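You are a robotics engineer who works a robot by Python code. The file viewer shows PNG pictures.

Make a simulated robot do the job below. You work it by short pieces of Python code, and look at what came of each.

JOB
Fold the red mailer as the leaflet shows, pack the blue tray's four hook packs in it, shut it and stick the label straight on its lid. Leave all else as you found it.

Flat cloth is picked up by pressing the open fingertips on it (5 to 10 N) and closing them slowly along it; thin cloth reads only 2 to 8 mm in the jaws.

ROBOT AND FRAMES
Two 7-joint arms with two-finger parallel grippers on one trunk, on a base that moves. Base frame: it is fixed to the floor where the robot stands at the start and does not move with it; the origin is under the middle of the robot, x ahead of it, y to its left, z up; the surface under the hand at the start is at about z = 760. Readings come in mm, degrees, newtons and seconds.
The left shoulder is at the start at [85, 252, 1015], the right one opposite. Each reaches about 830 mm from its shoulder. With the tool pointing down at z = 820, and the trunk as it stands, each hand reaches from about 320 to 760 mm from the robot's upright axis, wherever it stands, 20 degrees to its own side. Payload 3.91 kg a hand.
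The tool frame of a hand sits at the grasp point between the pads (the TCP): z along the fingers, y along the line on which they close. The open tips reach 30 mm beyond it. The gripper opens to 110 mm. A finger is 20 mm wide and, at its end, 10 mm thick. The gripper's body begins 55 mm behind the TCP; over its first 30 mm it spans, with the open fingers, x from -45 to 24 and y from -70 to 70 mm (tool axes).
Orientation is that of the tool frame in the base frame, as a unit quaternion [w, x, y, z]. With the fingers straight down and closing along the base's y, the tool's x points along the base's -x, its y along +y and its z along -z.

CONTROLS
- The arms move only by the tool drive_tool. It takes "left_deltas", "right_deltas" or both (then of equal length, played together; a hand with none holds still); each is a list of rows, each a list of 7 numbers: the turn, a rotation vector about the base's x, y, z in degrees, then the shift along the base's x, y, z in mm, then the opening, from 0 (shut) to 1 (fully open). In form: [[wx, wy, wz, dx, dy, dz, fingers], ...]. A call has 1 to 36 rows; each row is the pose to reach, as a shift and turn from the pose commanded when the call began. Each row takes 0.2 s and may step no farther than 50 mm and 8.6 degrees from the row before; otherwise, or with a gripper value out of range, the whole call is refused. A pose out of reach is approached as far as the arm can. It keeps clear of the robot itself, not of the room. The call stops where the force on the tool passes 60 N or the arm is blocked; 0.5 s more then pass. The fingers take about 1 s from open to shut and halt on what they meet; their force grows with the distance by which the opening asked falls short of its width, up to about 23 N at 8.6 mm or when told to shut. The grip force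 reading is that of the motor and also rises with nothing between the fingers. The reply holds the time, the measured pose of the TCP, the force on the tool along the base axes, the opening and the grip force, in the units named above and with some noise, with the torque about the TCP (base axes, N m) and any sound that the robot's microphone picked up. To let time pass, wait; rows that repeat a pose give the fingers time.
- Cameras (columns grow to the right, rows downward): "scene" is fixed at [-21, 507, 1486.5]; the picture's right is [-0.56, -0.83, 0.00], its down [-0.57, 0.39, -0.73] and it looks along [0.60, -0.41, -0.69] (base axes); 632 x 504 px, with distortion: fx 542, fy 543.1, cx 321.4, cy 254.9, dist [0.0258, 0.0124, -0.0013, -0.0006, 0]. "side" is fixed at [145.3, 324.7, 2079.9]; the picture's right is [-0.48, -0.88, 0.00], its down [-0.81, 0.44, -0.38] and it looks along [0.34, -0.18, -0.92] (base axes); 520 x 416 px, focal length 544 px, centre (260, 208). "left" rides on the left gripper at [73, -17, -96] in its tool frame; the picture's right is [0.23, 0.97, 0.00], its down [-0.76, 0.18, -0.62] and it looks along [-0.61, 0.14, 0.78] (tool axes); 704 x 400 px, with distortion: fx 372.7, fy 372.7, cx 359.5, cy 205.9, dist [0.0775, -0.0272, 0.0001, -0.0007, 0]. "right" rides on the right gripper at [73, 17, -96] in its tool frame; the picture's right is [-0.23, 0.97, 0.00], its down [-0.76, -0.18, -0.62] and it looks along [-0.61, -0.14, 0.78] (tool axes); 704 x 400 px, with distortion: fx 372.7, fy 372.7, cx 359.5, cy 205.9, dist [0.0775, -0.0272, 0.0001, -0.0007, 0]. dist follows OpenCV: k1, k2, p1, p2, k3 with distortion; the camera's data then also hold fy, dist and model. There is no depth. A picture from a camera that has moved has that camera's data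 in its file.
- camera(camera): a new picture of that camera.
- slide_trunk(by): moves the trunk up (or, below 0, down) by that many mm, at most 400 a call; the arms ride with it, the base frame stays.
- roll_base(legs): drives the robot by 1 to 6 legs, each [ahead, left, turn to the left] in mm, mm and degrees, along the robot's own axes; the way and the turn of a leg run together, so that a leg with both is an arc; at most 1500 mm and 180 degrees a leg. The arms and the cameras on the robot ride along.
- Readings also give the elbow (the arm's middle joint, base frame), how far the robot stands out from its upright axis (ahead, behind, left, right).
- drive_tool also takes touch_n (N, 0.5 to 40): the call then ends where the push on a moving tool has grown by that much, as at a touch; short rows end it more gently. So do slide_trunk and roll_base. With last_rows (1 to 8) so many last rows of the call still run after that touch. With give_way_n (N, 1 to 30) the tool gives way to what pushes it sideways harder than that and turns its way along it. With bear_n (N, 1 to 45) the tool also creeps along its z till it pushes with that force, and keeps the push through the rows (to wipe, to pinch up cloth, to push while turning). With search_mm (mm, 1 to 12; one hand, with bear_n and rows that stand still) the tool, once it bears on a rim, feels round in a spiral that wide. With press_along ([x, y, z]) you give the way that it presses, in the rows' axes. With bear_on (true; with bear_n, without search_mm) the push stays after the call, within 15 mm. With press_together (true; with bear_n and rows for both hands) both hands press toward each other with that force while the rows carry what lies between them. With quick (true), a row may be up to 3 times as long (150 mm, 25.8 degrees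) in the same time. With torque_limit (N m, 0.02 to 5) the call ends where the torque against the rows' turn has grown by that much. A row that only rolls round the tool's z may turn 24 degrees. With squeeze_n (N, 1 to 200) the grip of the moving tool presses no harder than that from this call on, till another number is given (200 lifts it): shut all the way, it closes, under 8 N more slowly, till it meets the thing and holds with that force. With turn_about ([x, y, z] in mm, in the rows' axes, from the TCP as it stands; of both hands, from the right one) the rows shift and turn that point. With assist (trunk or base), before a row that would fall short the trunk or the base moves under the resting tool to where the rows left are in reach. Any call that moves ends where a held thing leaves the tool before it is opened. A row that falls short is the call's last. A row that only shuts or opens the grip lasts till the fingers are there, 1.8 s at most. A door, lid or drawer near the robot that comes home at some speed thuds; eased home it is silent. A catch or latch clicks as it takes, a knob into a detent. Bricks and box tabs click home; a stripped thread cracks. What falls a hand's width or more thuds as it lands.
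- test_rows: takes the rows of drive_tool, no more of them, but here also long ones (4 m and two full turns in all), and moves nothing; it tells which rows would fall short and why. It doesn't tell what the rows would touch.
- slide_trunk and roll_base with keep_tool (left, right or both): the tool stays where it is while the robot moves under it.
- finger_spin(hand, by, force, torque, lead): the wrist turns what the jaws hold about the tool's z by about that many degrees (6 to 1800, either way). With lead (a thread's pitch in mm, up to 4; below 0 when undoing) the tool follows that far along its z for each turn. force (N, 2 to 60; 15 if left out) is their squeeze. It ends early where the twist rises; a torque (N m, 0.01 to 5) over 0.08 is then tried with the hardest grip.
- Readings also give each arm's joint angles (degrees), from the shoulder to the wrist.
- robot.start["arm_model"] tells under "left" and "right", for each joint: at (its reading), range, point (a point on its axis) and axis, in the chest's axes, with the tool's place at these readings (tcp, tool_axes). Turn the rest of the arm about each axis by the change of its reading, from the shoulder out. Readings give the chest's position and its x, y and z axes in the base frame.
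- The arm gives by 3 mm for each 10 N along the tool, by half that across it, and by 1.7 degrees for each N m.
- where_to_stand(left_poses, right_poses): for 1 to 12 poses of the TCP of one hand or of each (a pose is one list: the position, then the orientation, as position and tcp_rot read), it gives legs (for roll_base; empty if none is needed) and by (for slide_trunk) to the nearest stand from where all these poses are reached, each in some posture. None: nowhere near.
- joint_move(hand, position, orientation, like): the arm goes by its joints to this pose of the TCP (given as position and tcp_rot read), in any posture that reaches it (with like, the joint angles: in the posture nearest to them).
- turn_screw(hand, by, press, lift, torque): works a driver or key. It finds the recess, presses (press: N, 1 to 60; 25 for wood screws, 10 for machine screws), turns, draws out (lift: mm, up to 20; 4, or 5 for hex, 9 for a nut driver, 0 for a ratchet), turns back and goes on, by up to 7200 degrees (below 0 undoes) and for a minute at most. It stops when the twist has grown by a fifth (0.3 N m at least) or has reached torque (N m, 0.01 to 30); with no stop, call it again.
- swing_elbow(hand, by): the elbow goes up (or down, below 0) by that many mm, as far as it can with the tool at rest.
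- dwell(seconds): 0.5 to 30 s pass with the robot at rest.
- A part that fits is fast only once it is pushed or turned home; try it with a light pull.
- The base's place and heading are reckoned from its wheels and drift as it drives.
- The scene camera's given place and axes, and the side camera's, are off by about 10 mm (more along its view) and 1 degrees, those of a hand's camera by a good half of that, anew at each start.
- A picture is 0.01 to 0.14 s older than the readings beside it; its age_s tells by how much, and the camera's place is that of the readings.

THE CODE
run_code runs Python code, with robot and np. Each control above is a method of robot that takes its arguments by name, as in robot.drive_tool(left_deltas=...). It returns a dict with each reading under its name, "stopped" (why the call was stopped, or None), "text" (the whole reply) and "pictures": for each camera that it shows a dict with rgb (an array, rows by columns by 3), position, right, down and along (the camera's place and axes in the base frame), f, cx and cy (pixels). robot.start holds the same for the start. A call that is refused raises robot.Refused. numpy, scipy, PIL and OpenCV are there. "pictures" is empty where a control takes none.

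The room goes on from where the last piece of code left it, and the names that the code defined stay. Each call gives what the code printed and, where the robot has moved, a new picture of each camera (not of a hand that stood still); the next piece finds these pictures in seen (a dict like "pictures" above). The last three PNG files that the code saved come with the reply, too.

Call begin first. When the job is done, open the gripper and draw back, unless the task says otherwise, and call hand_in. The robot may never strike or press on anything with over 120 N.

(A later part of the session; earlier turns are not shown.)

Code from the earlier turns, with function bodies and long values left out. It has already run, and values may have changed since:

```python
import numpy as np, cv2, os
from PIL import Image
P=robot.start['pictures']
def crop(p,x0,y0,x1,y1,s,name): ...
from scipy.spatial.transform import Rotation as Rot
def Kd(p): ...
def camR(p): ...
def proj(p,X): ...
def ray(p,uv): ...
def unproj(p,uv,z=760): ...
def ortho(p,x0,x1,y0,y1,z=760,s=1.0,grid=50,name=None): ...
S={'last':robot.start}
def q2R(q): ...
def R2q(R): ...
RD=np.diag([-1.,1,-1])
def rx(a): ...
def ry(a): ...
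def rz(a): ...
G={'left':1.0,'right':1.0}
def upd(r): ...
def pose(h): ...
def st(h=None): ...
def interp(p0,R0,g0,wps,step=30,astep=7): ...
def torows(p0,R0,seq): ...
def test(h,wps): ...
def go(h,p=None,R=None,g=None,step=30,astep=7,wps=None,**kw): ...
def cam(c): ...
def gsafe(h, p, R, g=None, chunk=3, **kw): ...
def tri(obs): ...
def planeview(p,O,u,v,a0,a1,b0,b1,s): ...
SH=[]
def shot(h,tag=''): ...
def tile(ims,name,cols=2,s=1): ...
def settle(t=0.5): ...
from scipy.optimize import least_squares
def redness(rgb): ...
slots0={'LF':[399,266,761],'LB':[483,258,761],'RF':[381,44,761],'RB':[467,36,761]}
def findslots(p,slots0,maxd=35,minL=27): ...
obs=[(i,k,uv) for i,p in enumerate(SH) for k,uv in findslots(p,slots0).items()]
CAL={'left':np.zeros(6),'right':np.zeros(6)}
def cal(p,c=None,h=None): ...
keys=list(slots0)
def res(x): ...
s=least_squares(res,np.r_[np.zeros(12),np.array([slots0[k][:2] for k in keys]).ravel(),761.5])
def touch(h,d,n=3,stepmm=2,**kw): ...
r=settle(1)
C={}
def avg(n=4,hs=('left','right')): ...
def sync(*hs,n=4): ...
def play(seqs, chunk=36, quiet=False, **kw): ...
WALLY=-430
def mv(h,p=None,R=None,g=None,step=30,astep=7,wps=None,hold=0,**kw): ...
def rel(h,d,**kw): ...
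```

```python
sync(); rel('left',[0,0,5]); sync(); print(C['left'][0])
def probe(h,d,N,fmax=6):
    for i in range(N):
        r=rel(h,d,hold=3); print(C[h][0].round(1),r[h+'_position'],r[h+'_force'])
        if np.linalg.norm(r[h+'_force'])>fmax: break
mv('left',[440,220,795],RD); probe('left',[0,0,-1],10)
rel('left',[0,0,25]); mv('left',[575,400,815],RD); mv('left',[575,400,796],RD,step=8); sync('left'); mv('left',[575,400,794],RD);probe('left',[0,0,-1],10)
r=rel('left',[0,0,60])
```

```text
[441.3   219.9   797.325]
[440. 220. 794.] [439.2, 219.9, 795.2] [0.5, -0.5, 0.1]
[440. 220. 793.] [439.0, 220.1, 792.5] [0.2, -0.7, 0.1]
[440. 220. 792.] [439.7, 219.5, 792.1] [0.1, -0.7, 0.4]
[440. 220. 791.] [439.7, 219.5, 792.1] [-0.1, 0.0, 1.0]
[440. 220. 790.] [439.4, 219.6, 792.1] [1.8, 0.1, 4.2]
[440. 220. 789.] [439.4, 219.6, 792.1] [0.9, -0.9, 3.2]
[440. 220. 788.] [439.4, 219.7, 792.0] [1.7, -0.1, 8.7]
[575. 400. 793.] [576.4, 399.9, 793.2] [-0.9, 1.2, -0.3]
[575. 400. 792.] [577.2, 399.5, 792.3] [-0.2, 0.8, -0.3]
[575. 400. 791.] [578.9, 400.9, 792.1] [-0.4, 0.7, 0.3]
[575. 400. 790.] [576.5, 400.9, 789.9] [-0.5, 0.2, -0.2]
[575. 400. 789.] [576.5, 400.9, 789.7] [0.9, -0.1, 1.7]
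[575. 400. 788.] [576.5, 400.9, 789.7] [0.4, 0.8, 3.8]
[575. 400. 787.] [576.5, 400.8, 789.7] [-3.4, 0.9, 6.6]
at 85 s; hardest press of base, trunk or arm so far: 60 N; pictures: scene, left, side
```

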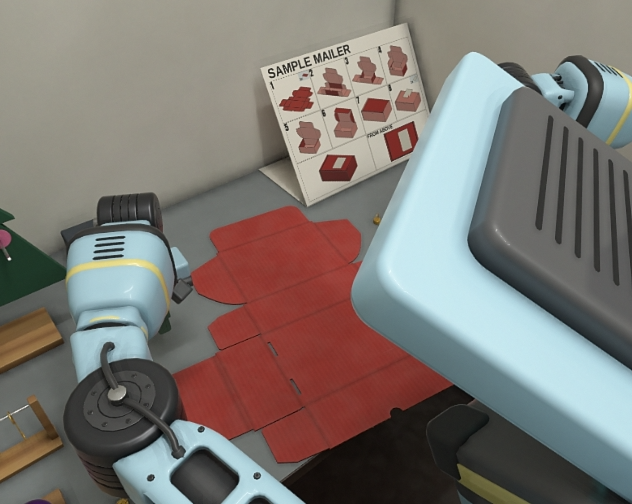

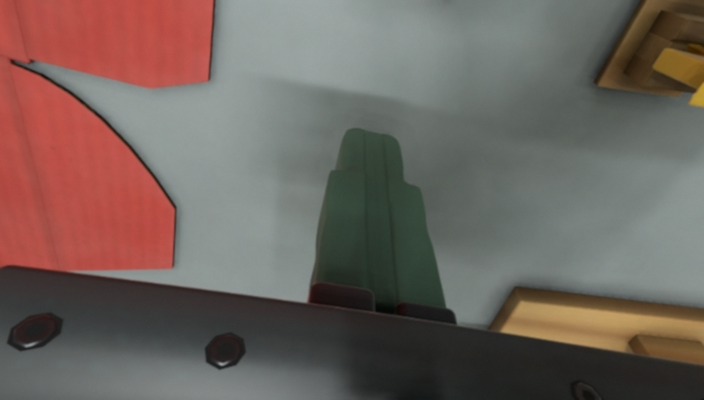

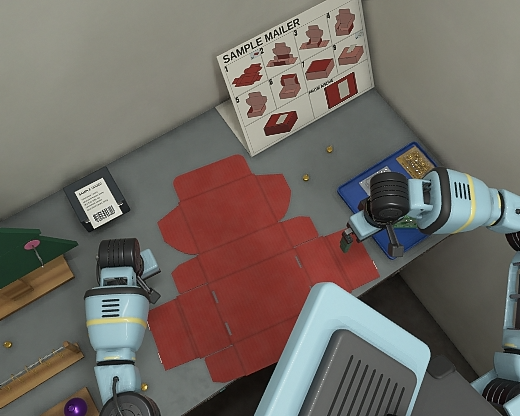

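```python
np.set_printoptions(suppress=True,precision=2,linewidth=160)
def res(x):
    cs={'left':x[:6],'right':x[6:12]}; X=x[12:20].reshape(4,2); z=762.2; out=[]
    for i,k,uv in obs:
        q=cal(SH[i],cs[SH[i]['hand']]); out+=list((unproj(q,[uv],z)[0,:2]-X[keys.index(k)])/0.5)
    out+=list(x[:3]/4)+list(x[3:6]/0.6)+list(x[6:9]/4)+list(x[9:12]/0.6)
    return np.array(out)
s=least_squares(res,np.r_[np.zeros(12),np.array([slots0[k][:2] for k in keys]).ravel()])
print(s.x, np.abs(s.fun[:2*len(obs)]).max()*.5, s.fun[:2*len(obs)].std()*.5)
CAL['left']=s.x[:6];CAL['right']=s.x[6:12]
SL=dict(zip(keys,s.x[12:20].reshape(4,2)))
ctr=np.mean(list(SL.values()),0); vy=(SL['LF']+SL['LB']-SL['RF']-SL['RB'])/2; ang=np.degrees(np.arctan2(-vy[0],vy[1])); print(ctr,ang,np.linalg.norm(vy),np.linalg.norm(SL['LF']-SL['LB']),np.linalg.norm(SL['RF']-SL['RB']))
B={'o':np.array([*ctr,760.]),'a':ang}
def W(x,y=None,z=None):
    v=np.array(x if y is None else [x,y,z],float); return B['o']+v@rz(B['a']).T
def Bx(P): return (np.array(P,float)-B['o'])@rz(B['a'])
def fmask(h,p):
    # pixels not covered by the open gripper
    m=np.ones((400,704),np.uint8)
    if h=='right':
        polys=[[(0,400),(0,380),(50,345),(135,230),(190,165),(220,165),(242,208),(182,352),(625,284),(522,152),(523,92),(560,86),(603,122),(635,124),(704,178),(704,400)]]
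    else:
        polys=[[(0,400),(0,225),(110,122),(142,120),(175,85),(215,90),(215,150),(135,272),(550,334),(490,202),(515,158),(545,162),(600,220),(690,340),(704,340),(704,400)]]
    cv2.fillPoly(m,[np.array(q) for q in polys],0); return m
def bortho(p,x0,x1,y0,y1,z=2.2,s=2,grid=None,mask=False):
    H=int((x1-x0)*s);Wd=int((y1-y0)*s)
    X,Y=np.meshgrid(x1-(np.arange(H)+.5)/s,y1-(np.arange(Wd)+.5)/s,indexing='ij')
    Pw=W(np.stack([X.ravel(),Y.ravel(),np.full(X.size,z)],1))
    uv=proj(p,Pw).astype(np.float32); mx,my=uv[:,0].reshape(H,Wd),uv[:,1].reshape(H,Wd)
    im=cv2.remap(p['rgb'],mx,my,cv2.INTER_CUBIC)
    if mask:
        m=cv2.remap(fmask(p['hand'],p),mx,my,cv2.INTER_NEAREST).astype(float)
        dist=np.linalg.norm(Pw-p['position'],axis=1).reshape(H,Wd)
        return im,m/dist**8
    return gridon(im,x0,x1,y0,y1,s,grid) if grid else im
def gridon(im,x0,x1,y0,y1,s,grid):
    im=np.ascontiguousarray(im); ov=im.copy(); H,Wd=im.shape[:2]
    for x in range(int(np.ceil(x0/grid))*grid,int(x1)+1,grid):
        r=int(round((x1-x)*s)); cv2.line(ov,(0,r),(Wd,r),(255,255,0),1)
        for I in(im,ov): cv2.putText(I,str(x),(2,r-2),0,0.4,(0,255,255),1)
    for y in range(int(np.ceil(y0/grid))*grid,int(y1)+1,grid):
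        c=int(round((y1-y)*s)); cv2.line(ov,(c,0),(c,H),(255,255,0),1)
        for I in(im,ov): cv2.putText(I,str(y),(c+2,12),0,0.4,(0,255,255),1)
    return cv2.addWeighted(im,.8,ov,.2,0)
acc=0;wt=0
for p in SH:
    im,w=bortho(cal(p),-180,400,-320,320,s=2,mask=True); w=w*1e18; acc=acc+im*w[...,None]; wt=wt+w
mos=(acc/(wt[...,None]+1e-12)).astype(np.uint8)
Image.fromarray(gridon(mos,-180,400,-320,320,2,50)).save('a.png')
```

```text
[ -2.97  -1.01   3.98   0.42  -0.48   0.5   -7.66  -1.13   9.32  -0.42  -1.05  -0.79 400.13 264.8  483.57 257.62 380.55  41.76 464.3   34.83] 1.489963159721185 0.555015438986655
[432.14 149.75] -4.980424956413275 223.75813127457442 83.7544562404198 84.02786283186327
at 85 s; hardest press of base, trunk or arm so far: 60 N; pictures: a.png
```

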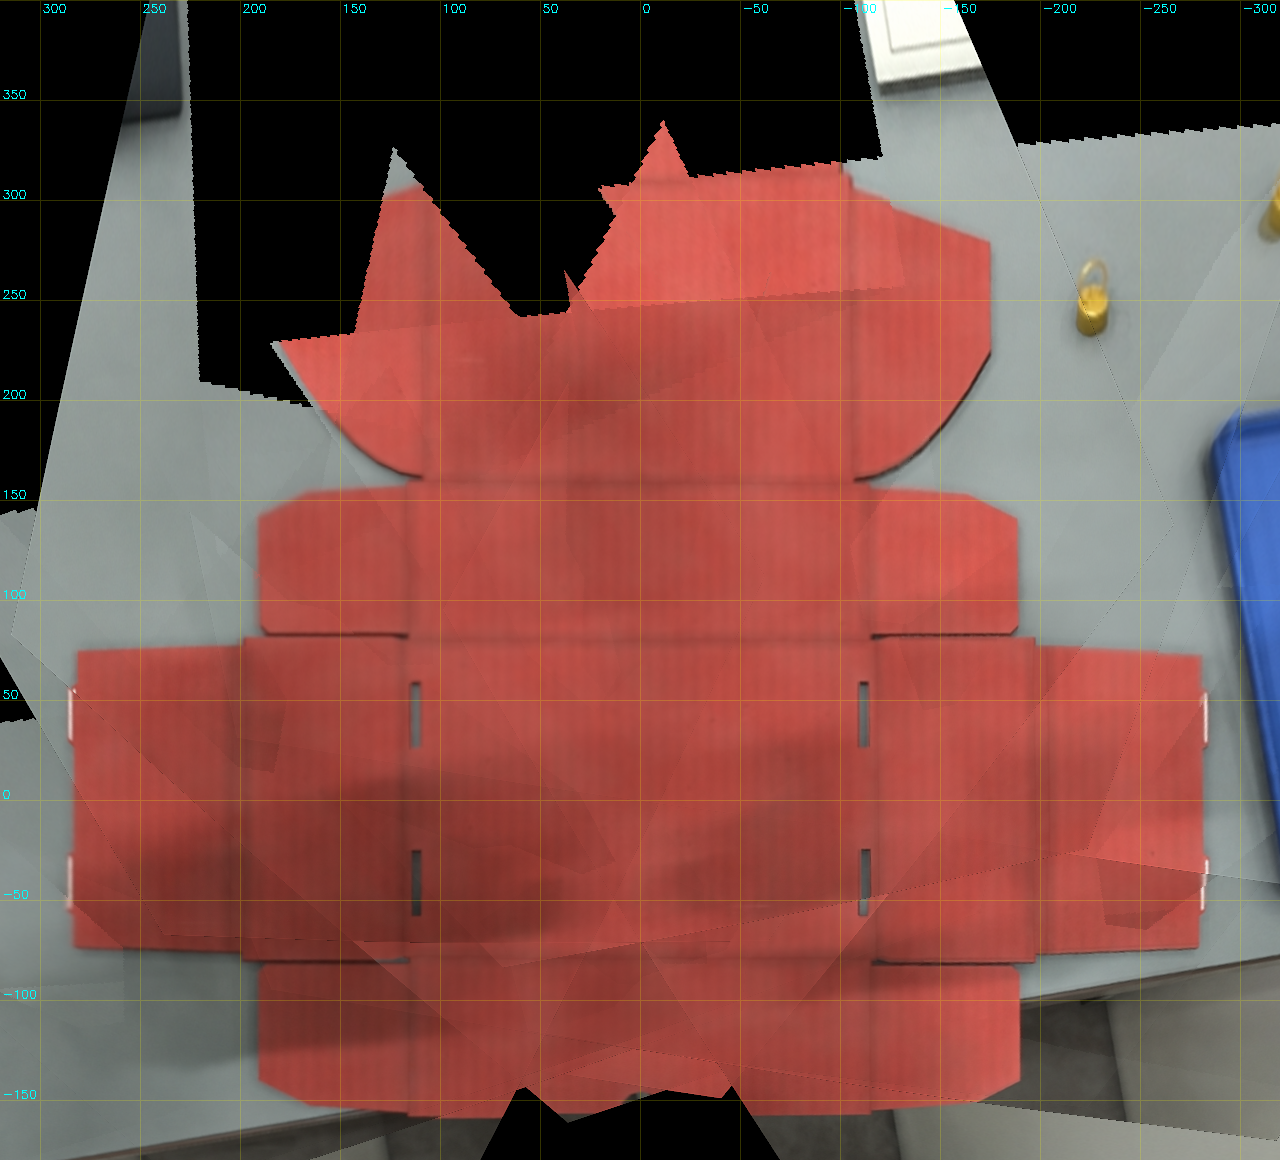

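```python
def shot(h,tag=''):
    r=robot.camera(camera=h); p=dict(r['pictures'][h]); p['hand']=h; p['tag']=tag
    if h in CAL: p=cal(p)
    return p
RAW=SH; SH=[cal(p) for p in RAW]
mv('left',[560,330,930],RD,1); mv('left',[600,230,930],ry(-12)@RD,1,hold=3); a=shot('left'); st('left')
mv('left',[640,400,920],ry(-20)@RD,1,hold=3); b=shot('left'); st('left')
Image.fromarray(bortho(a,130,420,-220,220,s=3,grid=25)).save('a.png')
Image.fromarray(b['rgb'][::-1,::-1]).resize((1408,800),Image.LANCZOS).save('b.png')
labshot=b
r=mv('left',[400,420,980],RD,1)
```

```text
left p [601.1 233.9 930.6] z [ 0.2  -0.   -0.98] y [0. 1. 0.] F [0.0, 0.3, 0.4] T [0.02, -0.01, 0.01] w 110.0 gf 0.0 J [132.5, 6.0, -88.0, 43.7, 86.3, -88.3, 37.4] el [303.2, 394.6, 1073.8]
t 87.4 stopped None
left p [643.1 401.4 919.9] z [ 0.34 -0.   -0.94] y [ 0.  1. -0.] F [-0.1, -0.6, 0.3] T [-0.01, 0.04, 0.02] w 110.0 gf 0.0 J [129.1, 24.2, -88.9, 48.4, 83.4, -77.4, 24.4] el [287.3, 499.7, 1066.2]
t 89.2 stopped None
at 91 s; hardest press of base, trunk or arm so far: 60 N; pictures: scene, left, side, a.png, b.png
```

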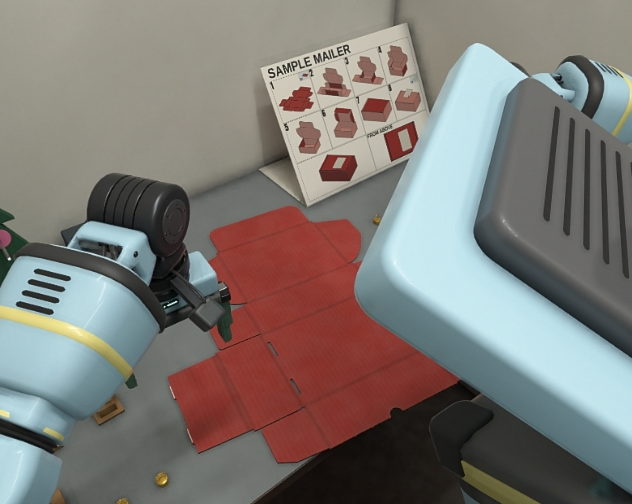

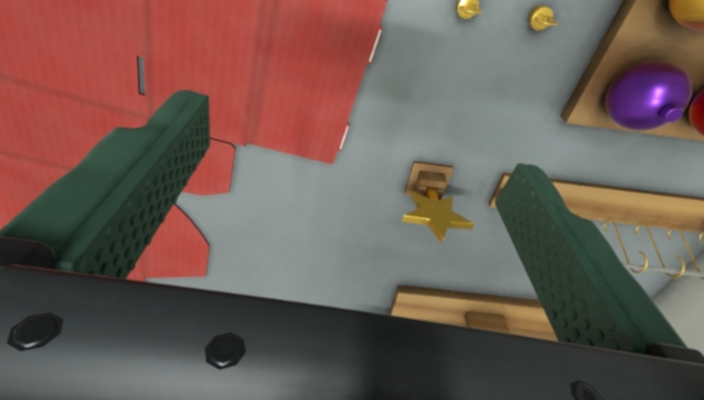

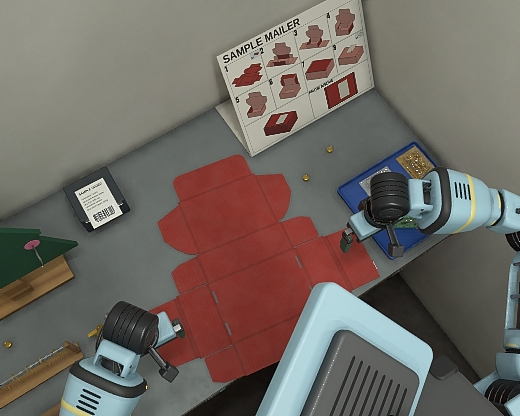

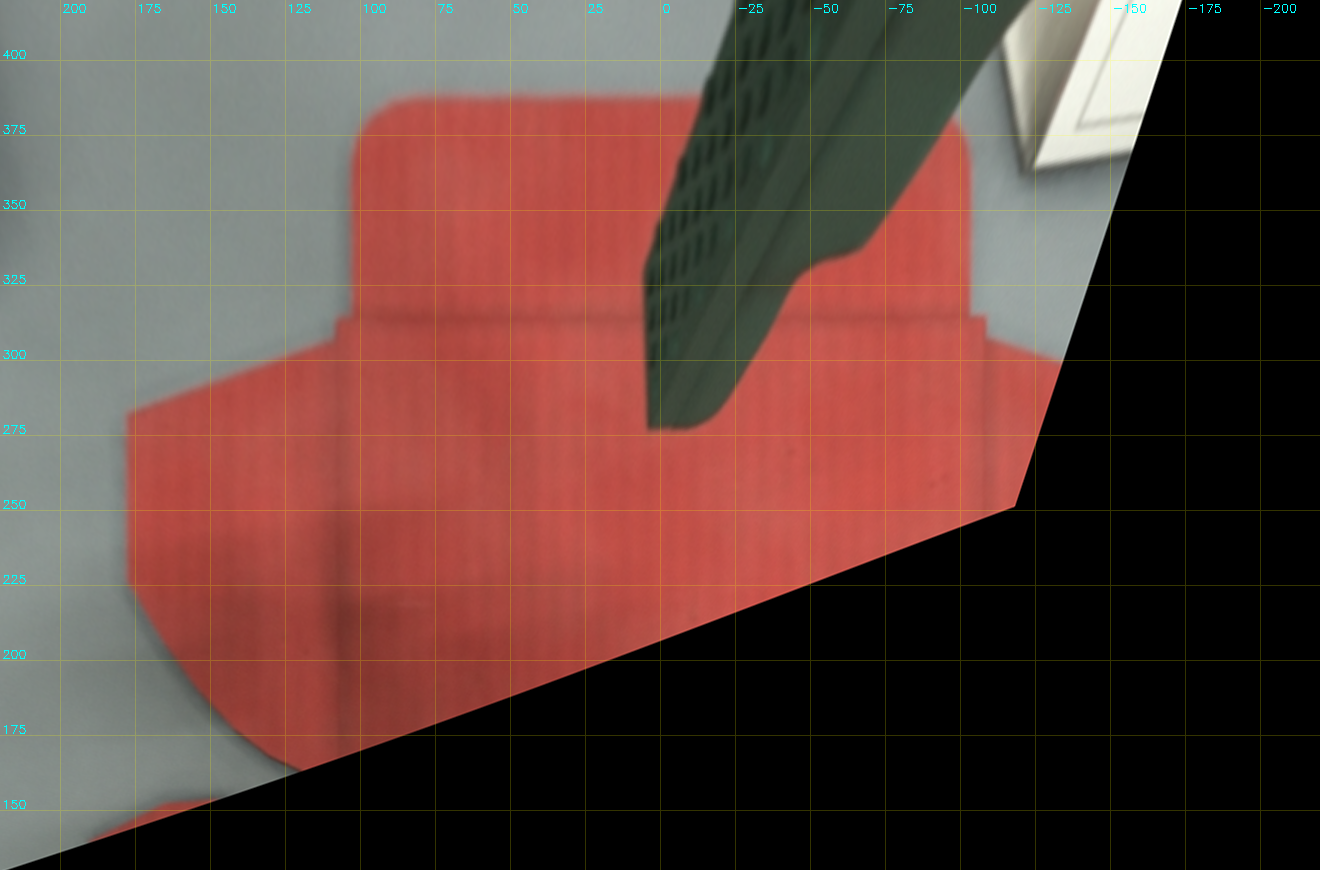

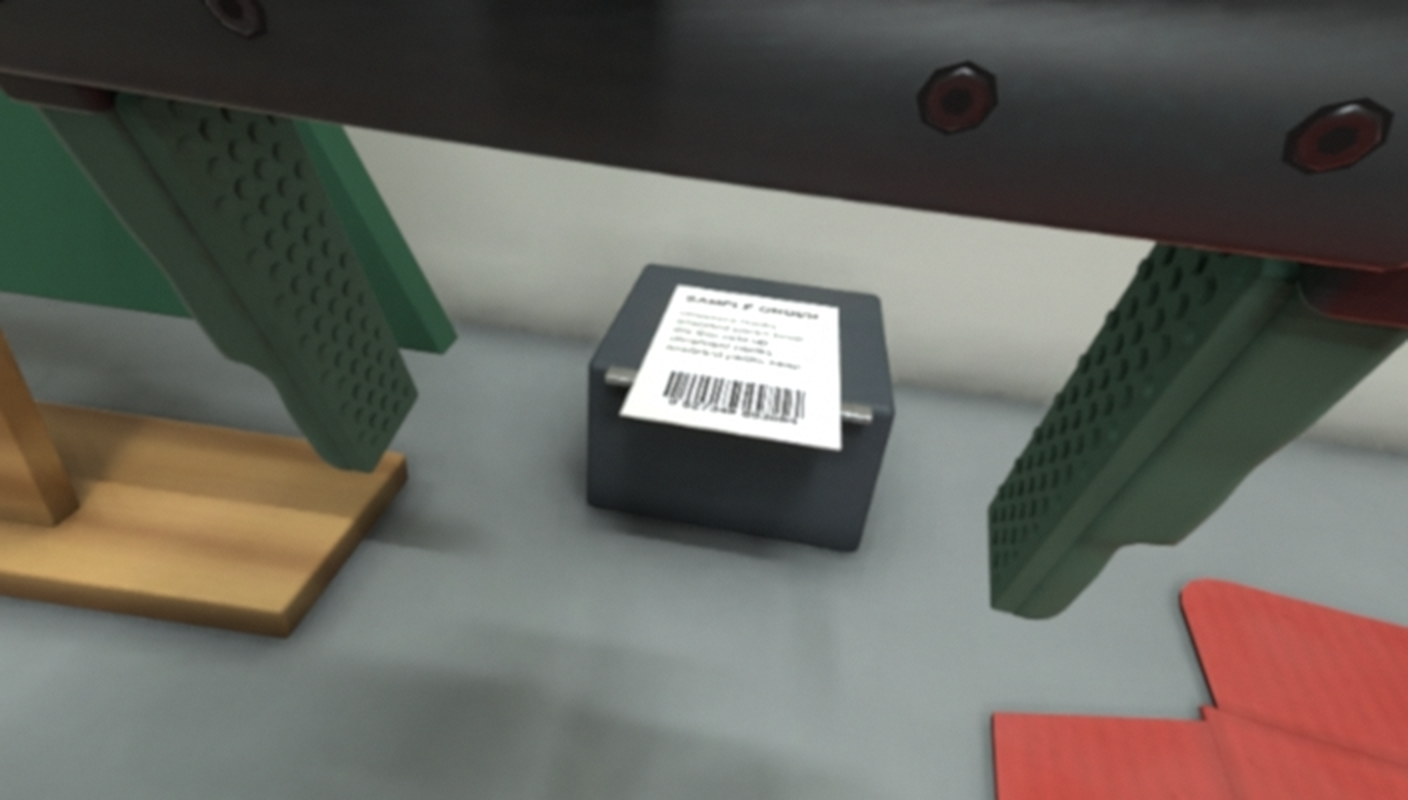

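```python
ZC=1.2
def mir(P): return [(x,-y) for x,y in P]
PAN={} # name:(parent,hinge point,axis,polygon)
PAN['base']=(None,None,None,[(-80,-119),(80,-119),(80,119),(-80,119)])
PAN['front']=('base',(-80,0),(0,1),[(-80,-116),(-157.5,-116),(-157.5,116),(-80,116)])
PAN['back']=('base',(80,0),(0,-1),[(80,-116),(159,-116),(159,116),(80,116)])
PAN['lid']=('back',(159,0),(0,-1),[(159,-108),(313,-108),(313,108),(159,108)])
PAN['tuck']=('lid',(313,0),(0,-1),[(313,-103),(367,-103),(380,-97),(386,-84),(386,84),(380,97),(367,103),(313,103)])
for s_,n in((1,'L'),(-1,'R')):
    f=(lambda P:P) if s_>0 else mir
    PAN['fe'+n]=('front',(0,116*s_),(s_,0),f([(-82.5,116),(-82.5,186),(-87,190),(-140,190),(-152,166),(-156,116)]))
    PAN['be'+n]=('back',(0,116*s_),(s_,0),f([(83,116),(83,186),(87,190),(141,190),(153,166),(156.5,116)]))
    PAN['side'+n]=('base',(0,119*s_),(s_,0),f([(-81,119),(-81,197.5),(81,197.5),(81,119)]))
    PAN['sp'+n]=('side'+n,(0,197.5*s_),(s_,0),f([(-77,197.5),(-77,204.5),(77,204.5),(77,197.5)]))
    PAN['in'+n]=('sp'+n,(0,204.5*s_),(s_,0),f([(-77,204.5),(-73.5,281),(-55,281),(-54,285),(-30,285),(-29,281),(29,281),(30,285),(54,285),(55,281),(73.5,281),(77,204.5)]))
    PAN['wing'+n]=('lid',(0,108*s_),(s_,0),f([(160.5,108),(162,118),(167,130),(177,143),(190,154),(206,165),(224,176),(280,176),(306,108)]))
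A={k:0. for k in PAN}
def ptf(name,A):
    par,hp,ax,_=PAN[name]
    if par is None: return np.eye(3),np.zeros(3)
    R0,t0=ptf(par,A); h=np.array([*hp,ZC]); R=Rot.from_rotvec(np.radians(A[name])*np.array([*ax,0.])).as_matrix()
    return R0@R, R0@(h-R@h)+t0
def ppt(name,x,y,z=0,A_=None):
    R,t=ptf(name,A_ or A); return R@np.array([x,y,ZC+z])+t
def ppoly(name,A_=None,dz=0):
    R,t=ptf(name,A_ or A); P=np.array([[x,y,ZC+dz] for x,y in PAN[name][3]]); return P@R.T+t
def dens(P,d=4):
    out=[]
    for a,b in zip(P,np.roll(P,-1,0)):
        n=max(1,int(np.linalg.norm(b-a)/d)); out+= [a+(b-a)*i/n for i in range(n)]
    return np.array(out)
def over(p,A_=None,s=2,box=None,names=None,extra=None,flip=False):
    im=cv2.resize(p['rgb'],None,fx=s,fy=s,interpolation=cv2.INTER_CUBIC); ov=im.copy()
    def draw(Pw,col):
        uv=(proj(p,Pw)+.5)*s-.5
        for a,b in zip(uv,np.roll(uv,-1,0)):
            if a[0]>-5000 and b[0]>-5000 and abs(a).max()<5000 and abs(b).max()<5000: cv2.line(ov,tuple((a*16).astype(int)),tuple((b*16).astype(int)),col,1,cv2.LINE_AA,4)
    for k in (PAN if names is None else names): draw(W(dens(ppoly(k,A_))),(0,255,255))
    for Pw in extra or []: draw(dens(np.array(Pw,float)),(255,255,0))
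    im=cv2.addWeighted(im,.45,ov,.55,0)
    if box: im=im[int(box[1]*s):int(box[3]*s),int(box[0]*s):int(box[2]*s)]
    return im[::-1,::-1] if flip else im
def sav(im,n): Image.fromarray(np.ascontiguousarray(im)).save(n)
# calibrate fixed cameras on the outline of the flat blank
from scipy.ndimage import distance_transform_edt as edt, map_coordinates, gaussian_filter
cv=np.zeros((1300,1300),np.uint8)
for k in PAN: cv2.fillPoly(cv,[np.round((ppoly(k)[:,:2]+[200,320])*2).astype(np.int32)],1)
cv=cv2.morphologyEx(cv,cv2.MORPH_CLOSE,np.ones((9,9),np.uint8))
cont=max(cv2.findContours(cv,cv2.RETR_EXTERNAL,cv2.CHAIN_APPROX_NONE)[0],key=len)[::8,0]/2-[200,320]
OUT=W(np.c_[cont,np.full(len(cont),2.2)])
def sdf(p,s=3):
    rd=cv2.resize(redness(p['rgb']).astype(np.float32),None,fx=s,fy=s,interpolation=cv2.INTER_LINEAR); m=rd>0.27
    m=cv2.morphologyEx(m.astype(np.uint8),cv2.MORPH_CLOSE,np.ones((7,7),np.uint8))>0
    return (edt(~m)-edt(m))/s
for c in('scene','side'):
    p=dict(seen[c]); D=sdf(p)
    def rs(x):
        uv=(proj(cal(p,x),OUT)+.5)*3-.5
        return np.r_[map_coordinates(D,[uv[:,1],uv[:,0]],order=1,mode='nearest'),x[:3]/30,x[3:]/2]
    x=np.zeros(6)
    for fs in(6,2,0.6): x=least_squares(rs,x,loss='cauchy',f_scale=fs,diff_step=None,x_scale=[10,10,10,1,1,1]).x
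    CAL[c]=x; print(c,x,np.median(np.abs(rs(x))))
def look(c):
    p=dict(seen[c]); p['hand']=c; return cal(p)
sav(over(look('scene'),s=3,box=(140,180,500,490)),'a.png'); sav(over(look('side'),s=4,box=(130,140,400,400)),'b.png')
```

```text
scene [-471.9  -510.95   15.88   26.36  -15.52   28.86] 4.778875655194214
side [ -6.22 -12.18   8.5   -0.1   -0.5    0.26] 0.5548690295281203
at 91 s; hardest press of base, trunk or arm so far: 60 N; pictures: a.png, b.png
```

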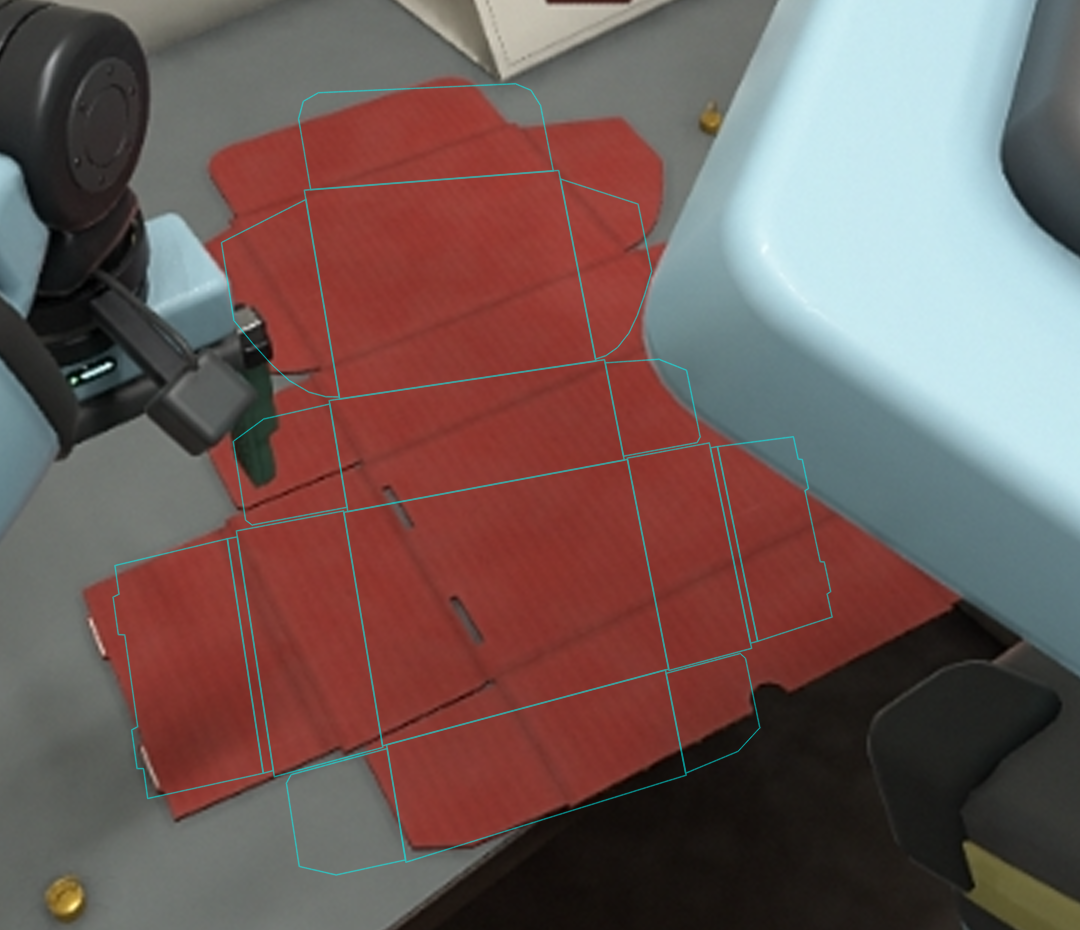

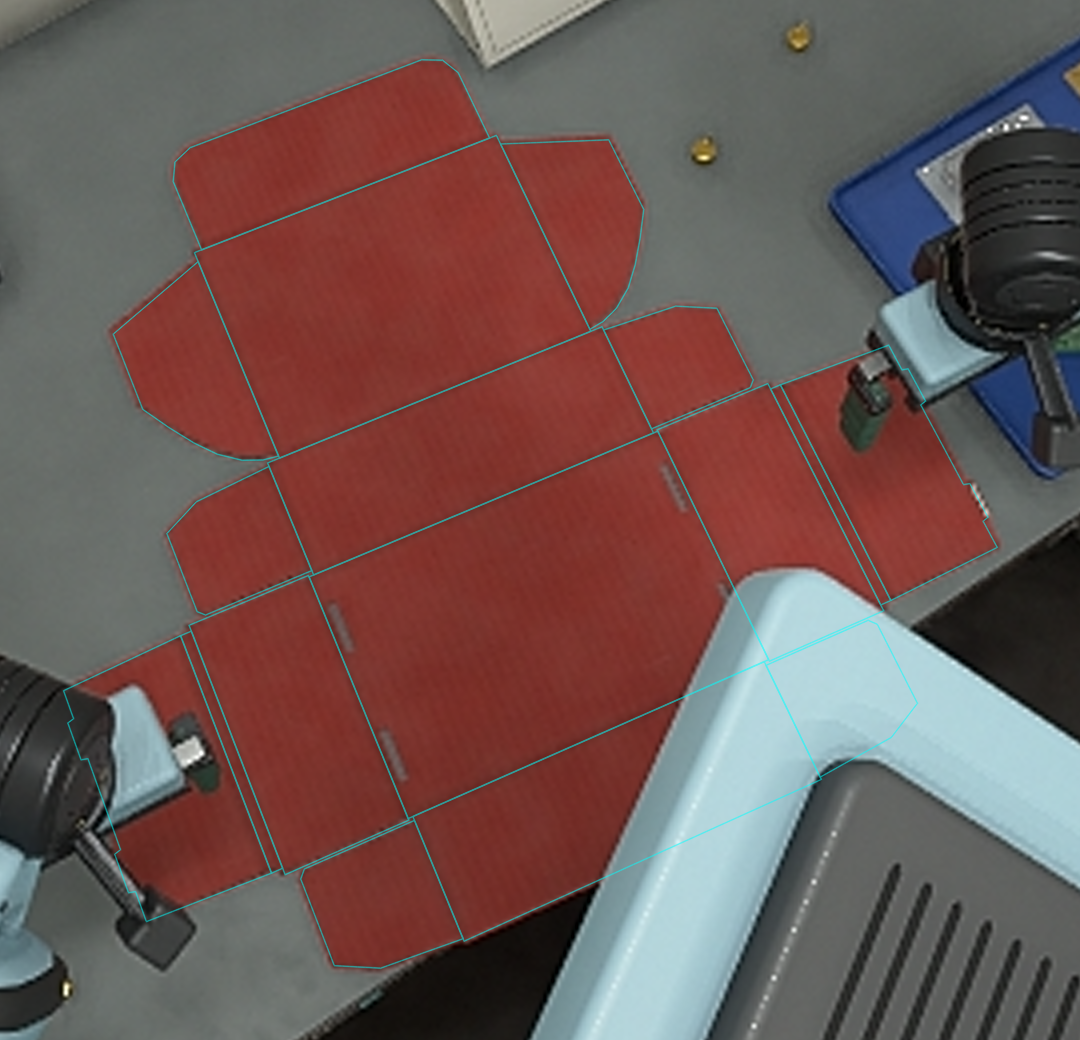

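```python
pts=[((437,588),(-42,112)),((368,476),(42,112)),((703,334),(42,-112)),((785,427),(-42,-112)),((147,787),(-73.5,281)),((893,214),(73.5,-281)),((592,88),(280,-176)),((205,187),(313,108)),((541,774),(-157.5,116)),((492,94),(313,-108)),((465,650),(-81,116)),((676,291),(81,-116)),((330,433),(81,116))]
uvs=np.array([((u+.5)/3-.5+150,(v+.5)/3-.5+190) for (u,v),_ in pts]); Xs=W(np.array([[x,y,2.2] for _,(x,y) in pts]))
p=dict(P['scene'])
s=least_squares(lambda x:np.r_[(proj(cal(p,x),Xs)-uvs).ravel(),x[:3]/25,x[3:]/2],np.zeros(6)); CAL['scene']=s.x; print(s.x,s.fun[:-6].std())
sav(over(look('scene'),s=3,box=(140,180,500,490)),'a.png')
def RB(yaw=0,tilt=0,roll=0,side=0):
    # yaw about vertical (blank frame), tilt = fingers lean forward, side = fingers lean to the left, roll about own z
    return rz(B['a']+yaw)@rx(side)@ry(-tilt)@RD@rz(roll)
def tip2tcp(P,R,off=(0,0,30)): return np.array(P,float)-R@np.array(off,float)
def tst(h,wps):
    seq=interp(*C[h],G[h],wps,step=1e5,astep=90)
    r=robot.test_rows(**{h+'_deltas':torows(*C[h],seq)}); print(r['text']); return r
for yaw,tilt in((0,50),(30,50),(50,55)):
    R=RB(yaw,tilt)
    r=tst('right',[(W(-200,-100,120),R,0),(tip2tcp(W(-150,-70,-20),R),R,0),(tip2tcp(W(-120,-70,40),R),R,0),(tip2tcp(W(-50,-70,50),R),R,0)])
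```

```text
[ 6.99  6.65 -7.44 -1.26  0.26  0.37] 0.5525082298309246
right hand would fall short: row 1, 2 (row 1: joint 4 at its end (1 is at the shoulder); short by 93.0 mm and 19.0 degrees; another posture of the arm reaches the last pose; with assist the robot looks for a place from which the rows are in reach)
right hand would fall short: row 1, 2, 3, 4 (row 1: joint 4 at its end (1 is at the shoulder); short by 108.0 mm and 24.0 degrees; another posture of the arm reaches the last pose; with assist the robot looks for a place from which the rows are in reach)
right hand would fall short: row 1, 2, 3, 4 (row 1: joint 4 at its end (1 is at the shoulder); short by 112.0 mm and 31.0 degrees; another posture of the arm reaches the last pose; with assist the robot looks for a place from which the rows are in reach)
at 91 s; hardest press of base, trunk or arm so far: 60 N; pictures: scene, side, a.png
```

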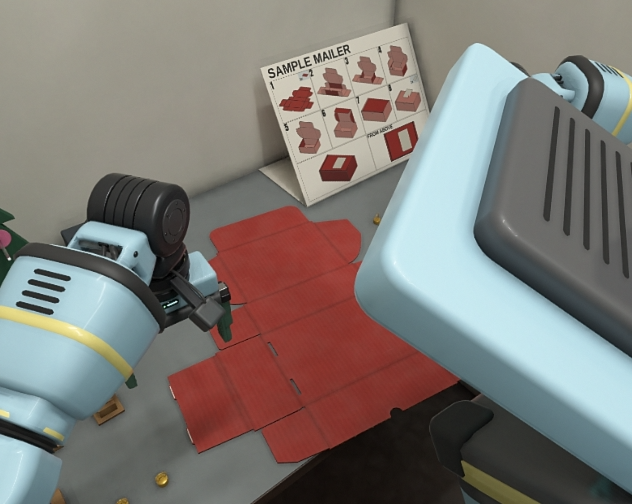

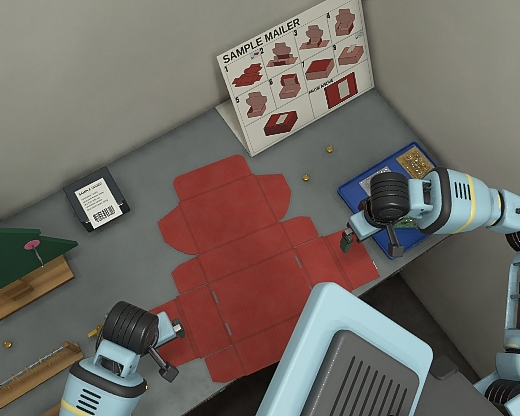

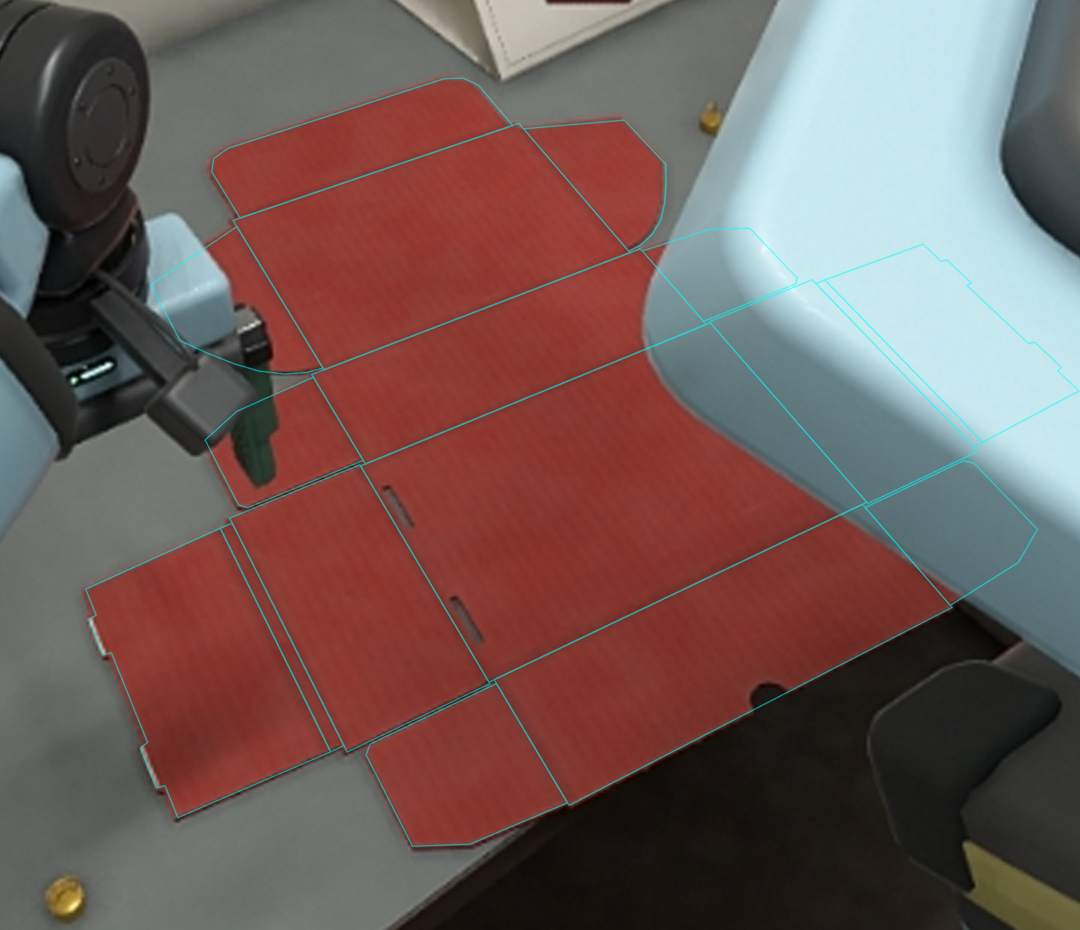

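```python
for yaw,tilt in((0,25),(0,35),(25,35),(0,42)):
    R=RB(yaw,tilt); print(yaw,tilt)
    r=tst('right',[(tip2tcp(W(-160,-80,80),R),R,0),(tip2tcp(W(-175,-80,10),R),R,0),(tip2tcp(W(-150,-80,-25),R),R,0),(tip2tcp(W(-120,-70,40),R),R,0),(tip2tcp(W(-50,-70,50),R),R,0)])
R=RB(-90); r=tst('left',[(W(20,60,100),R,0),(W(20,60,30),R,0)])
```

```text
0 25
every row is in reach
0 35
every row is in reach
25 35
right hand would fall short: row 1, 2, 3 (row 1: joint 4 at its end (1 is at the shoulder); short by 50.0 mm and 8.0 degrees; another posture of the arm reaches the last pose; with assist the robot looks for a place from which the rows are in reach)
0 42
every row is in reach
every row is in reach
at 91 s; hardest press of base, trunk or arm so far: 60 N; pictures: scene, side
```

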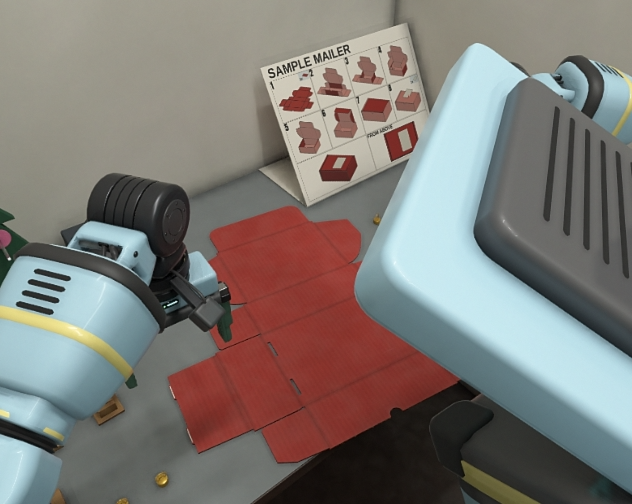

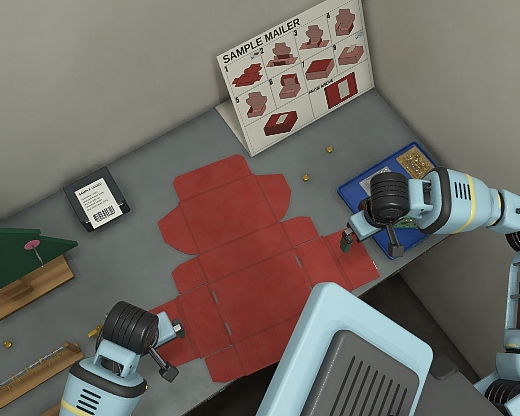

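```python
RLh=RB(-90)
mv('left',W(10,50,110),RLh,0); mv('left',W(10,50,38),RLh,0,step=20,hold=2); sync('left')
mv('left',W(10,50,28),RLh,0,step=2,hold=3); st('left')
R=RB(0,42)
mv('right',tip2tcp(W(-160,-80,90),R),R,0,chunk=6); st('right')
def Fc(F,R): return tip2tcp(W(F),R,(-10,0,30))
mv('right',Fc([-172,-75,20],R),R,0,step=20); mv('right',Fc([-160,-75,-18],R),R,0,step=10,hold=2); sync('right'); st()
```

```text
left p [446.8 200.3 793.1] z [ 0. -0. -1.] y [ 1.   -0.08  0.  ] F [0.8, 0.5, 7.6] T [0.02, 0.02, 0.03] w 0.1 gf 18.6 J [119.1, 18.3, -92.6, 84.4, 85.9, -85.4, -28.6] el [298.0, 469.7, 1005.9]
t 99.6 stopped None
right p [246.3  85.5 869.9] z [ 0.67 -0.05 -0.74] y [0.08 1.   0.  ] F [0.1, 0.6, -0.2] T [0.01, -0.04, 0.02] w 0.0 gf 18.2 J [139.7, 8.5, -106.2, 143.8, 61.4, -101.7, 140.7] el [296.0, -131.9, 1122.7]
t 103.2 stopped None
left p [447.1 199.6 792.6] z [ 0.  0. -1.] y [ 1.   -0.08  0.  ] F [1.1, 0.9, 10.4] T [0.04, -0.02, 0.0] w 0.1 gf 17.7 J [119.3, 18.3, -92.9, 84.4, 86.1, -85.2, -28.6] el [296.6, 466.9, 1008.9]
right p [239.5  91.  756.8] z [ 0.67 -0.06 -0.74] y [0.09 1.   0.  ] F [-0.6, -0.8, -0.1] T [0.0, -0.01, 0.03] w 0.0 gf 17.8 J [128.3, 0.1, -124.7, 136.9, 43.9, -99.5, 149.6] el [303.3, -88.3, 1048.0]
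t 107.7 stopped None
at 108 s; hardest press of base, trunk or arm so far: 60 N; pictures: scene, right, left, side
```

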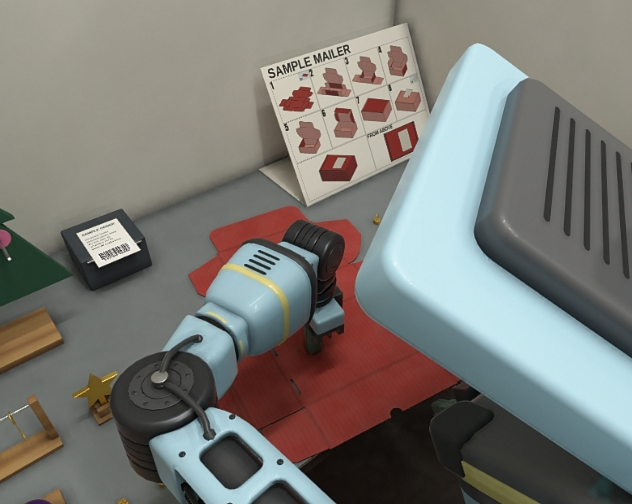

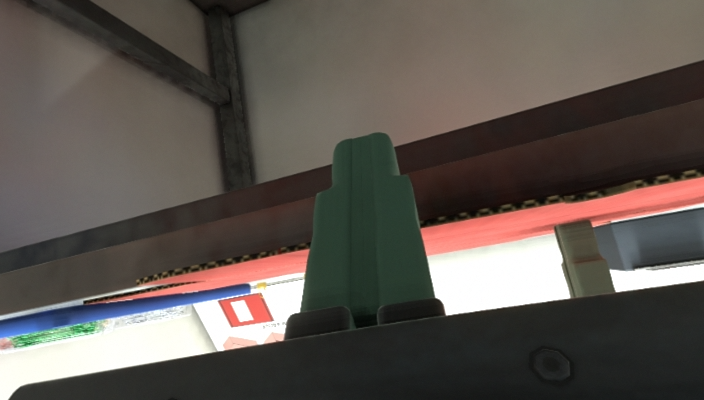

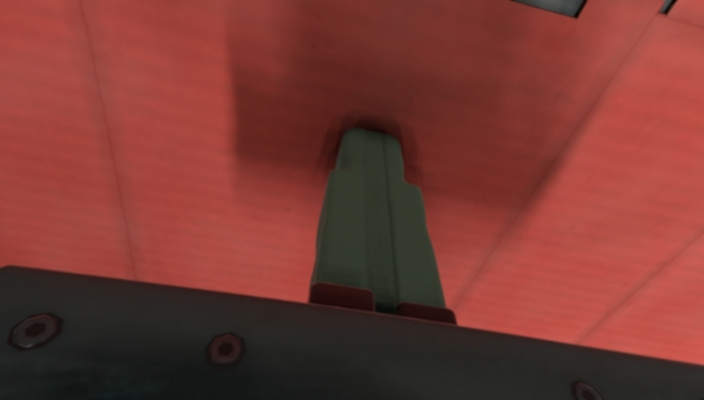

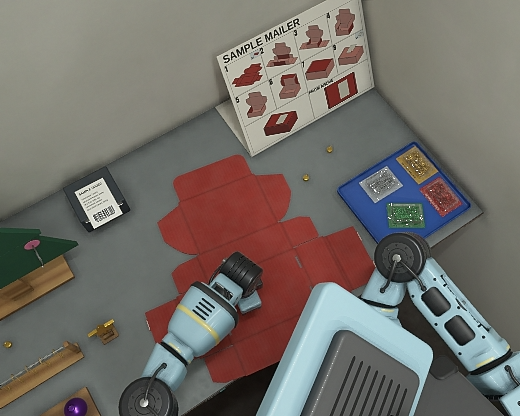

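```python
def frontF(th,y=-75):
    t=np.radians(th); d=np.array([-np.cos(t),0,np.sin(t)]); n=np.array([-np.sin(t),0,-np.cos(t)]); h=np.array([-80,y,1.2])
    if th<48: return h+77.5*d+1.2*n+20*np.array([np.sin(np.radians(42)),0,-np.cos(np.radians(42))])
    return h+57.5*d+1.2*n
def bf(r,h): return (np.array(r[h+'_force'])@rz(B['a'])).round(1)
R=RB(0,42)
mv('right',Fc(frontF(0)+[-2,0,-2],R),R,0,step=5,hold=3); print('0',bf(S['last'],'right'))
for th in (5,10,20,30,45,60):
    r=mv('right',Fc(frontF(th),R),R,0,step=5,hold=4); print(th,bf(r,'right'),r['right_wrist_torque'],bf(r,'left'))
A['front']=60
def views(A_=None,hands=(),big=False):
    a=over(shot('scene'),A_,s=3,box=(140,160,470,490)); b=over(shot('side'),A_,s=3.8,box=(130,140,400,400))
    tile([a,b],'a.png',s=1 if big else .75)
    if hands: tile([over(shot(h),A_,s=1.5 if len(hands)==1 else 1) for h in hands],'b.png',cols=len(hands))
views()
```

```text
0 [-0.1  0.6  0.1]
5 [-2.6 -0.1 -1.1] [0.03, 0.01, 0.01] [ 0.9  1.  10.5]
10 [-2.  -0.5 -3.1] [-0.01, -0.01, 0.01] [ 1.1  0.4 10.2]
20 [-2.8 -1.6 -2.4] [-0.01, 0.05, -0.03] [ 3.  -0.4 10.4]
30 [-3.4  0.3 -2.9] [-0.06, 0.03, 0.03] [ 3.8 -2.5  9.6]
45 [-3.2 -0.8 -2.4] [-0.02, 0.07, -0.02] [ 3.6 -1.2 10.3]
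60 [-3.4 -0.6 -2.9] [0.0, 0.11, -0.01] [ 4.2 -0.3  8.8]
at 118 s; hardest press of base, trunk or arm so far: 60 N; pictures: scene, right, side, a.png
```

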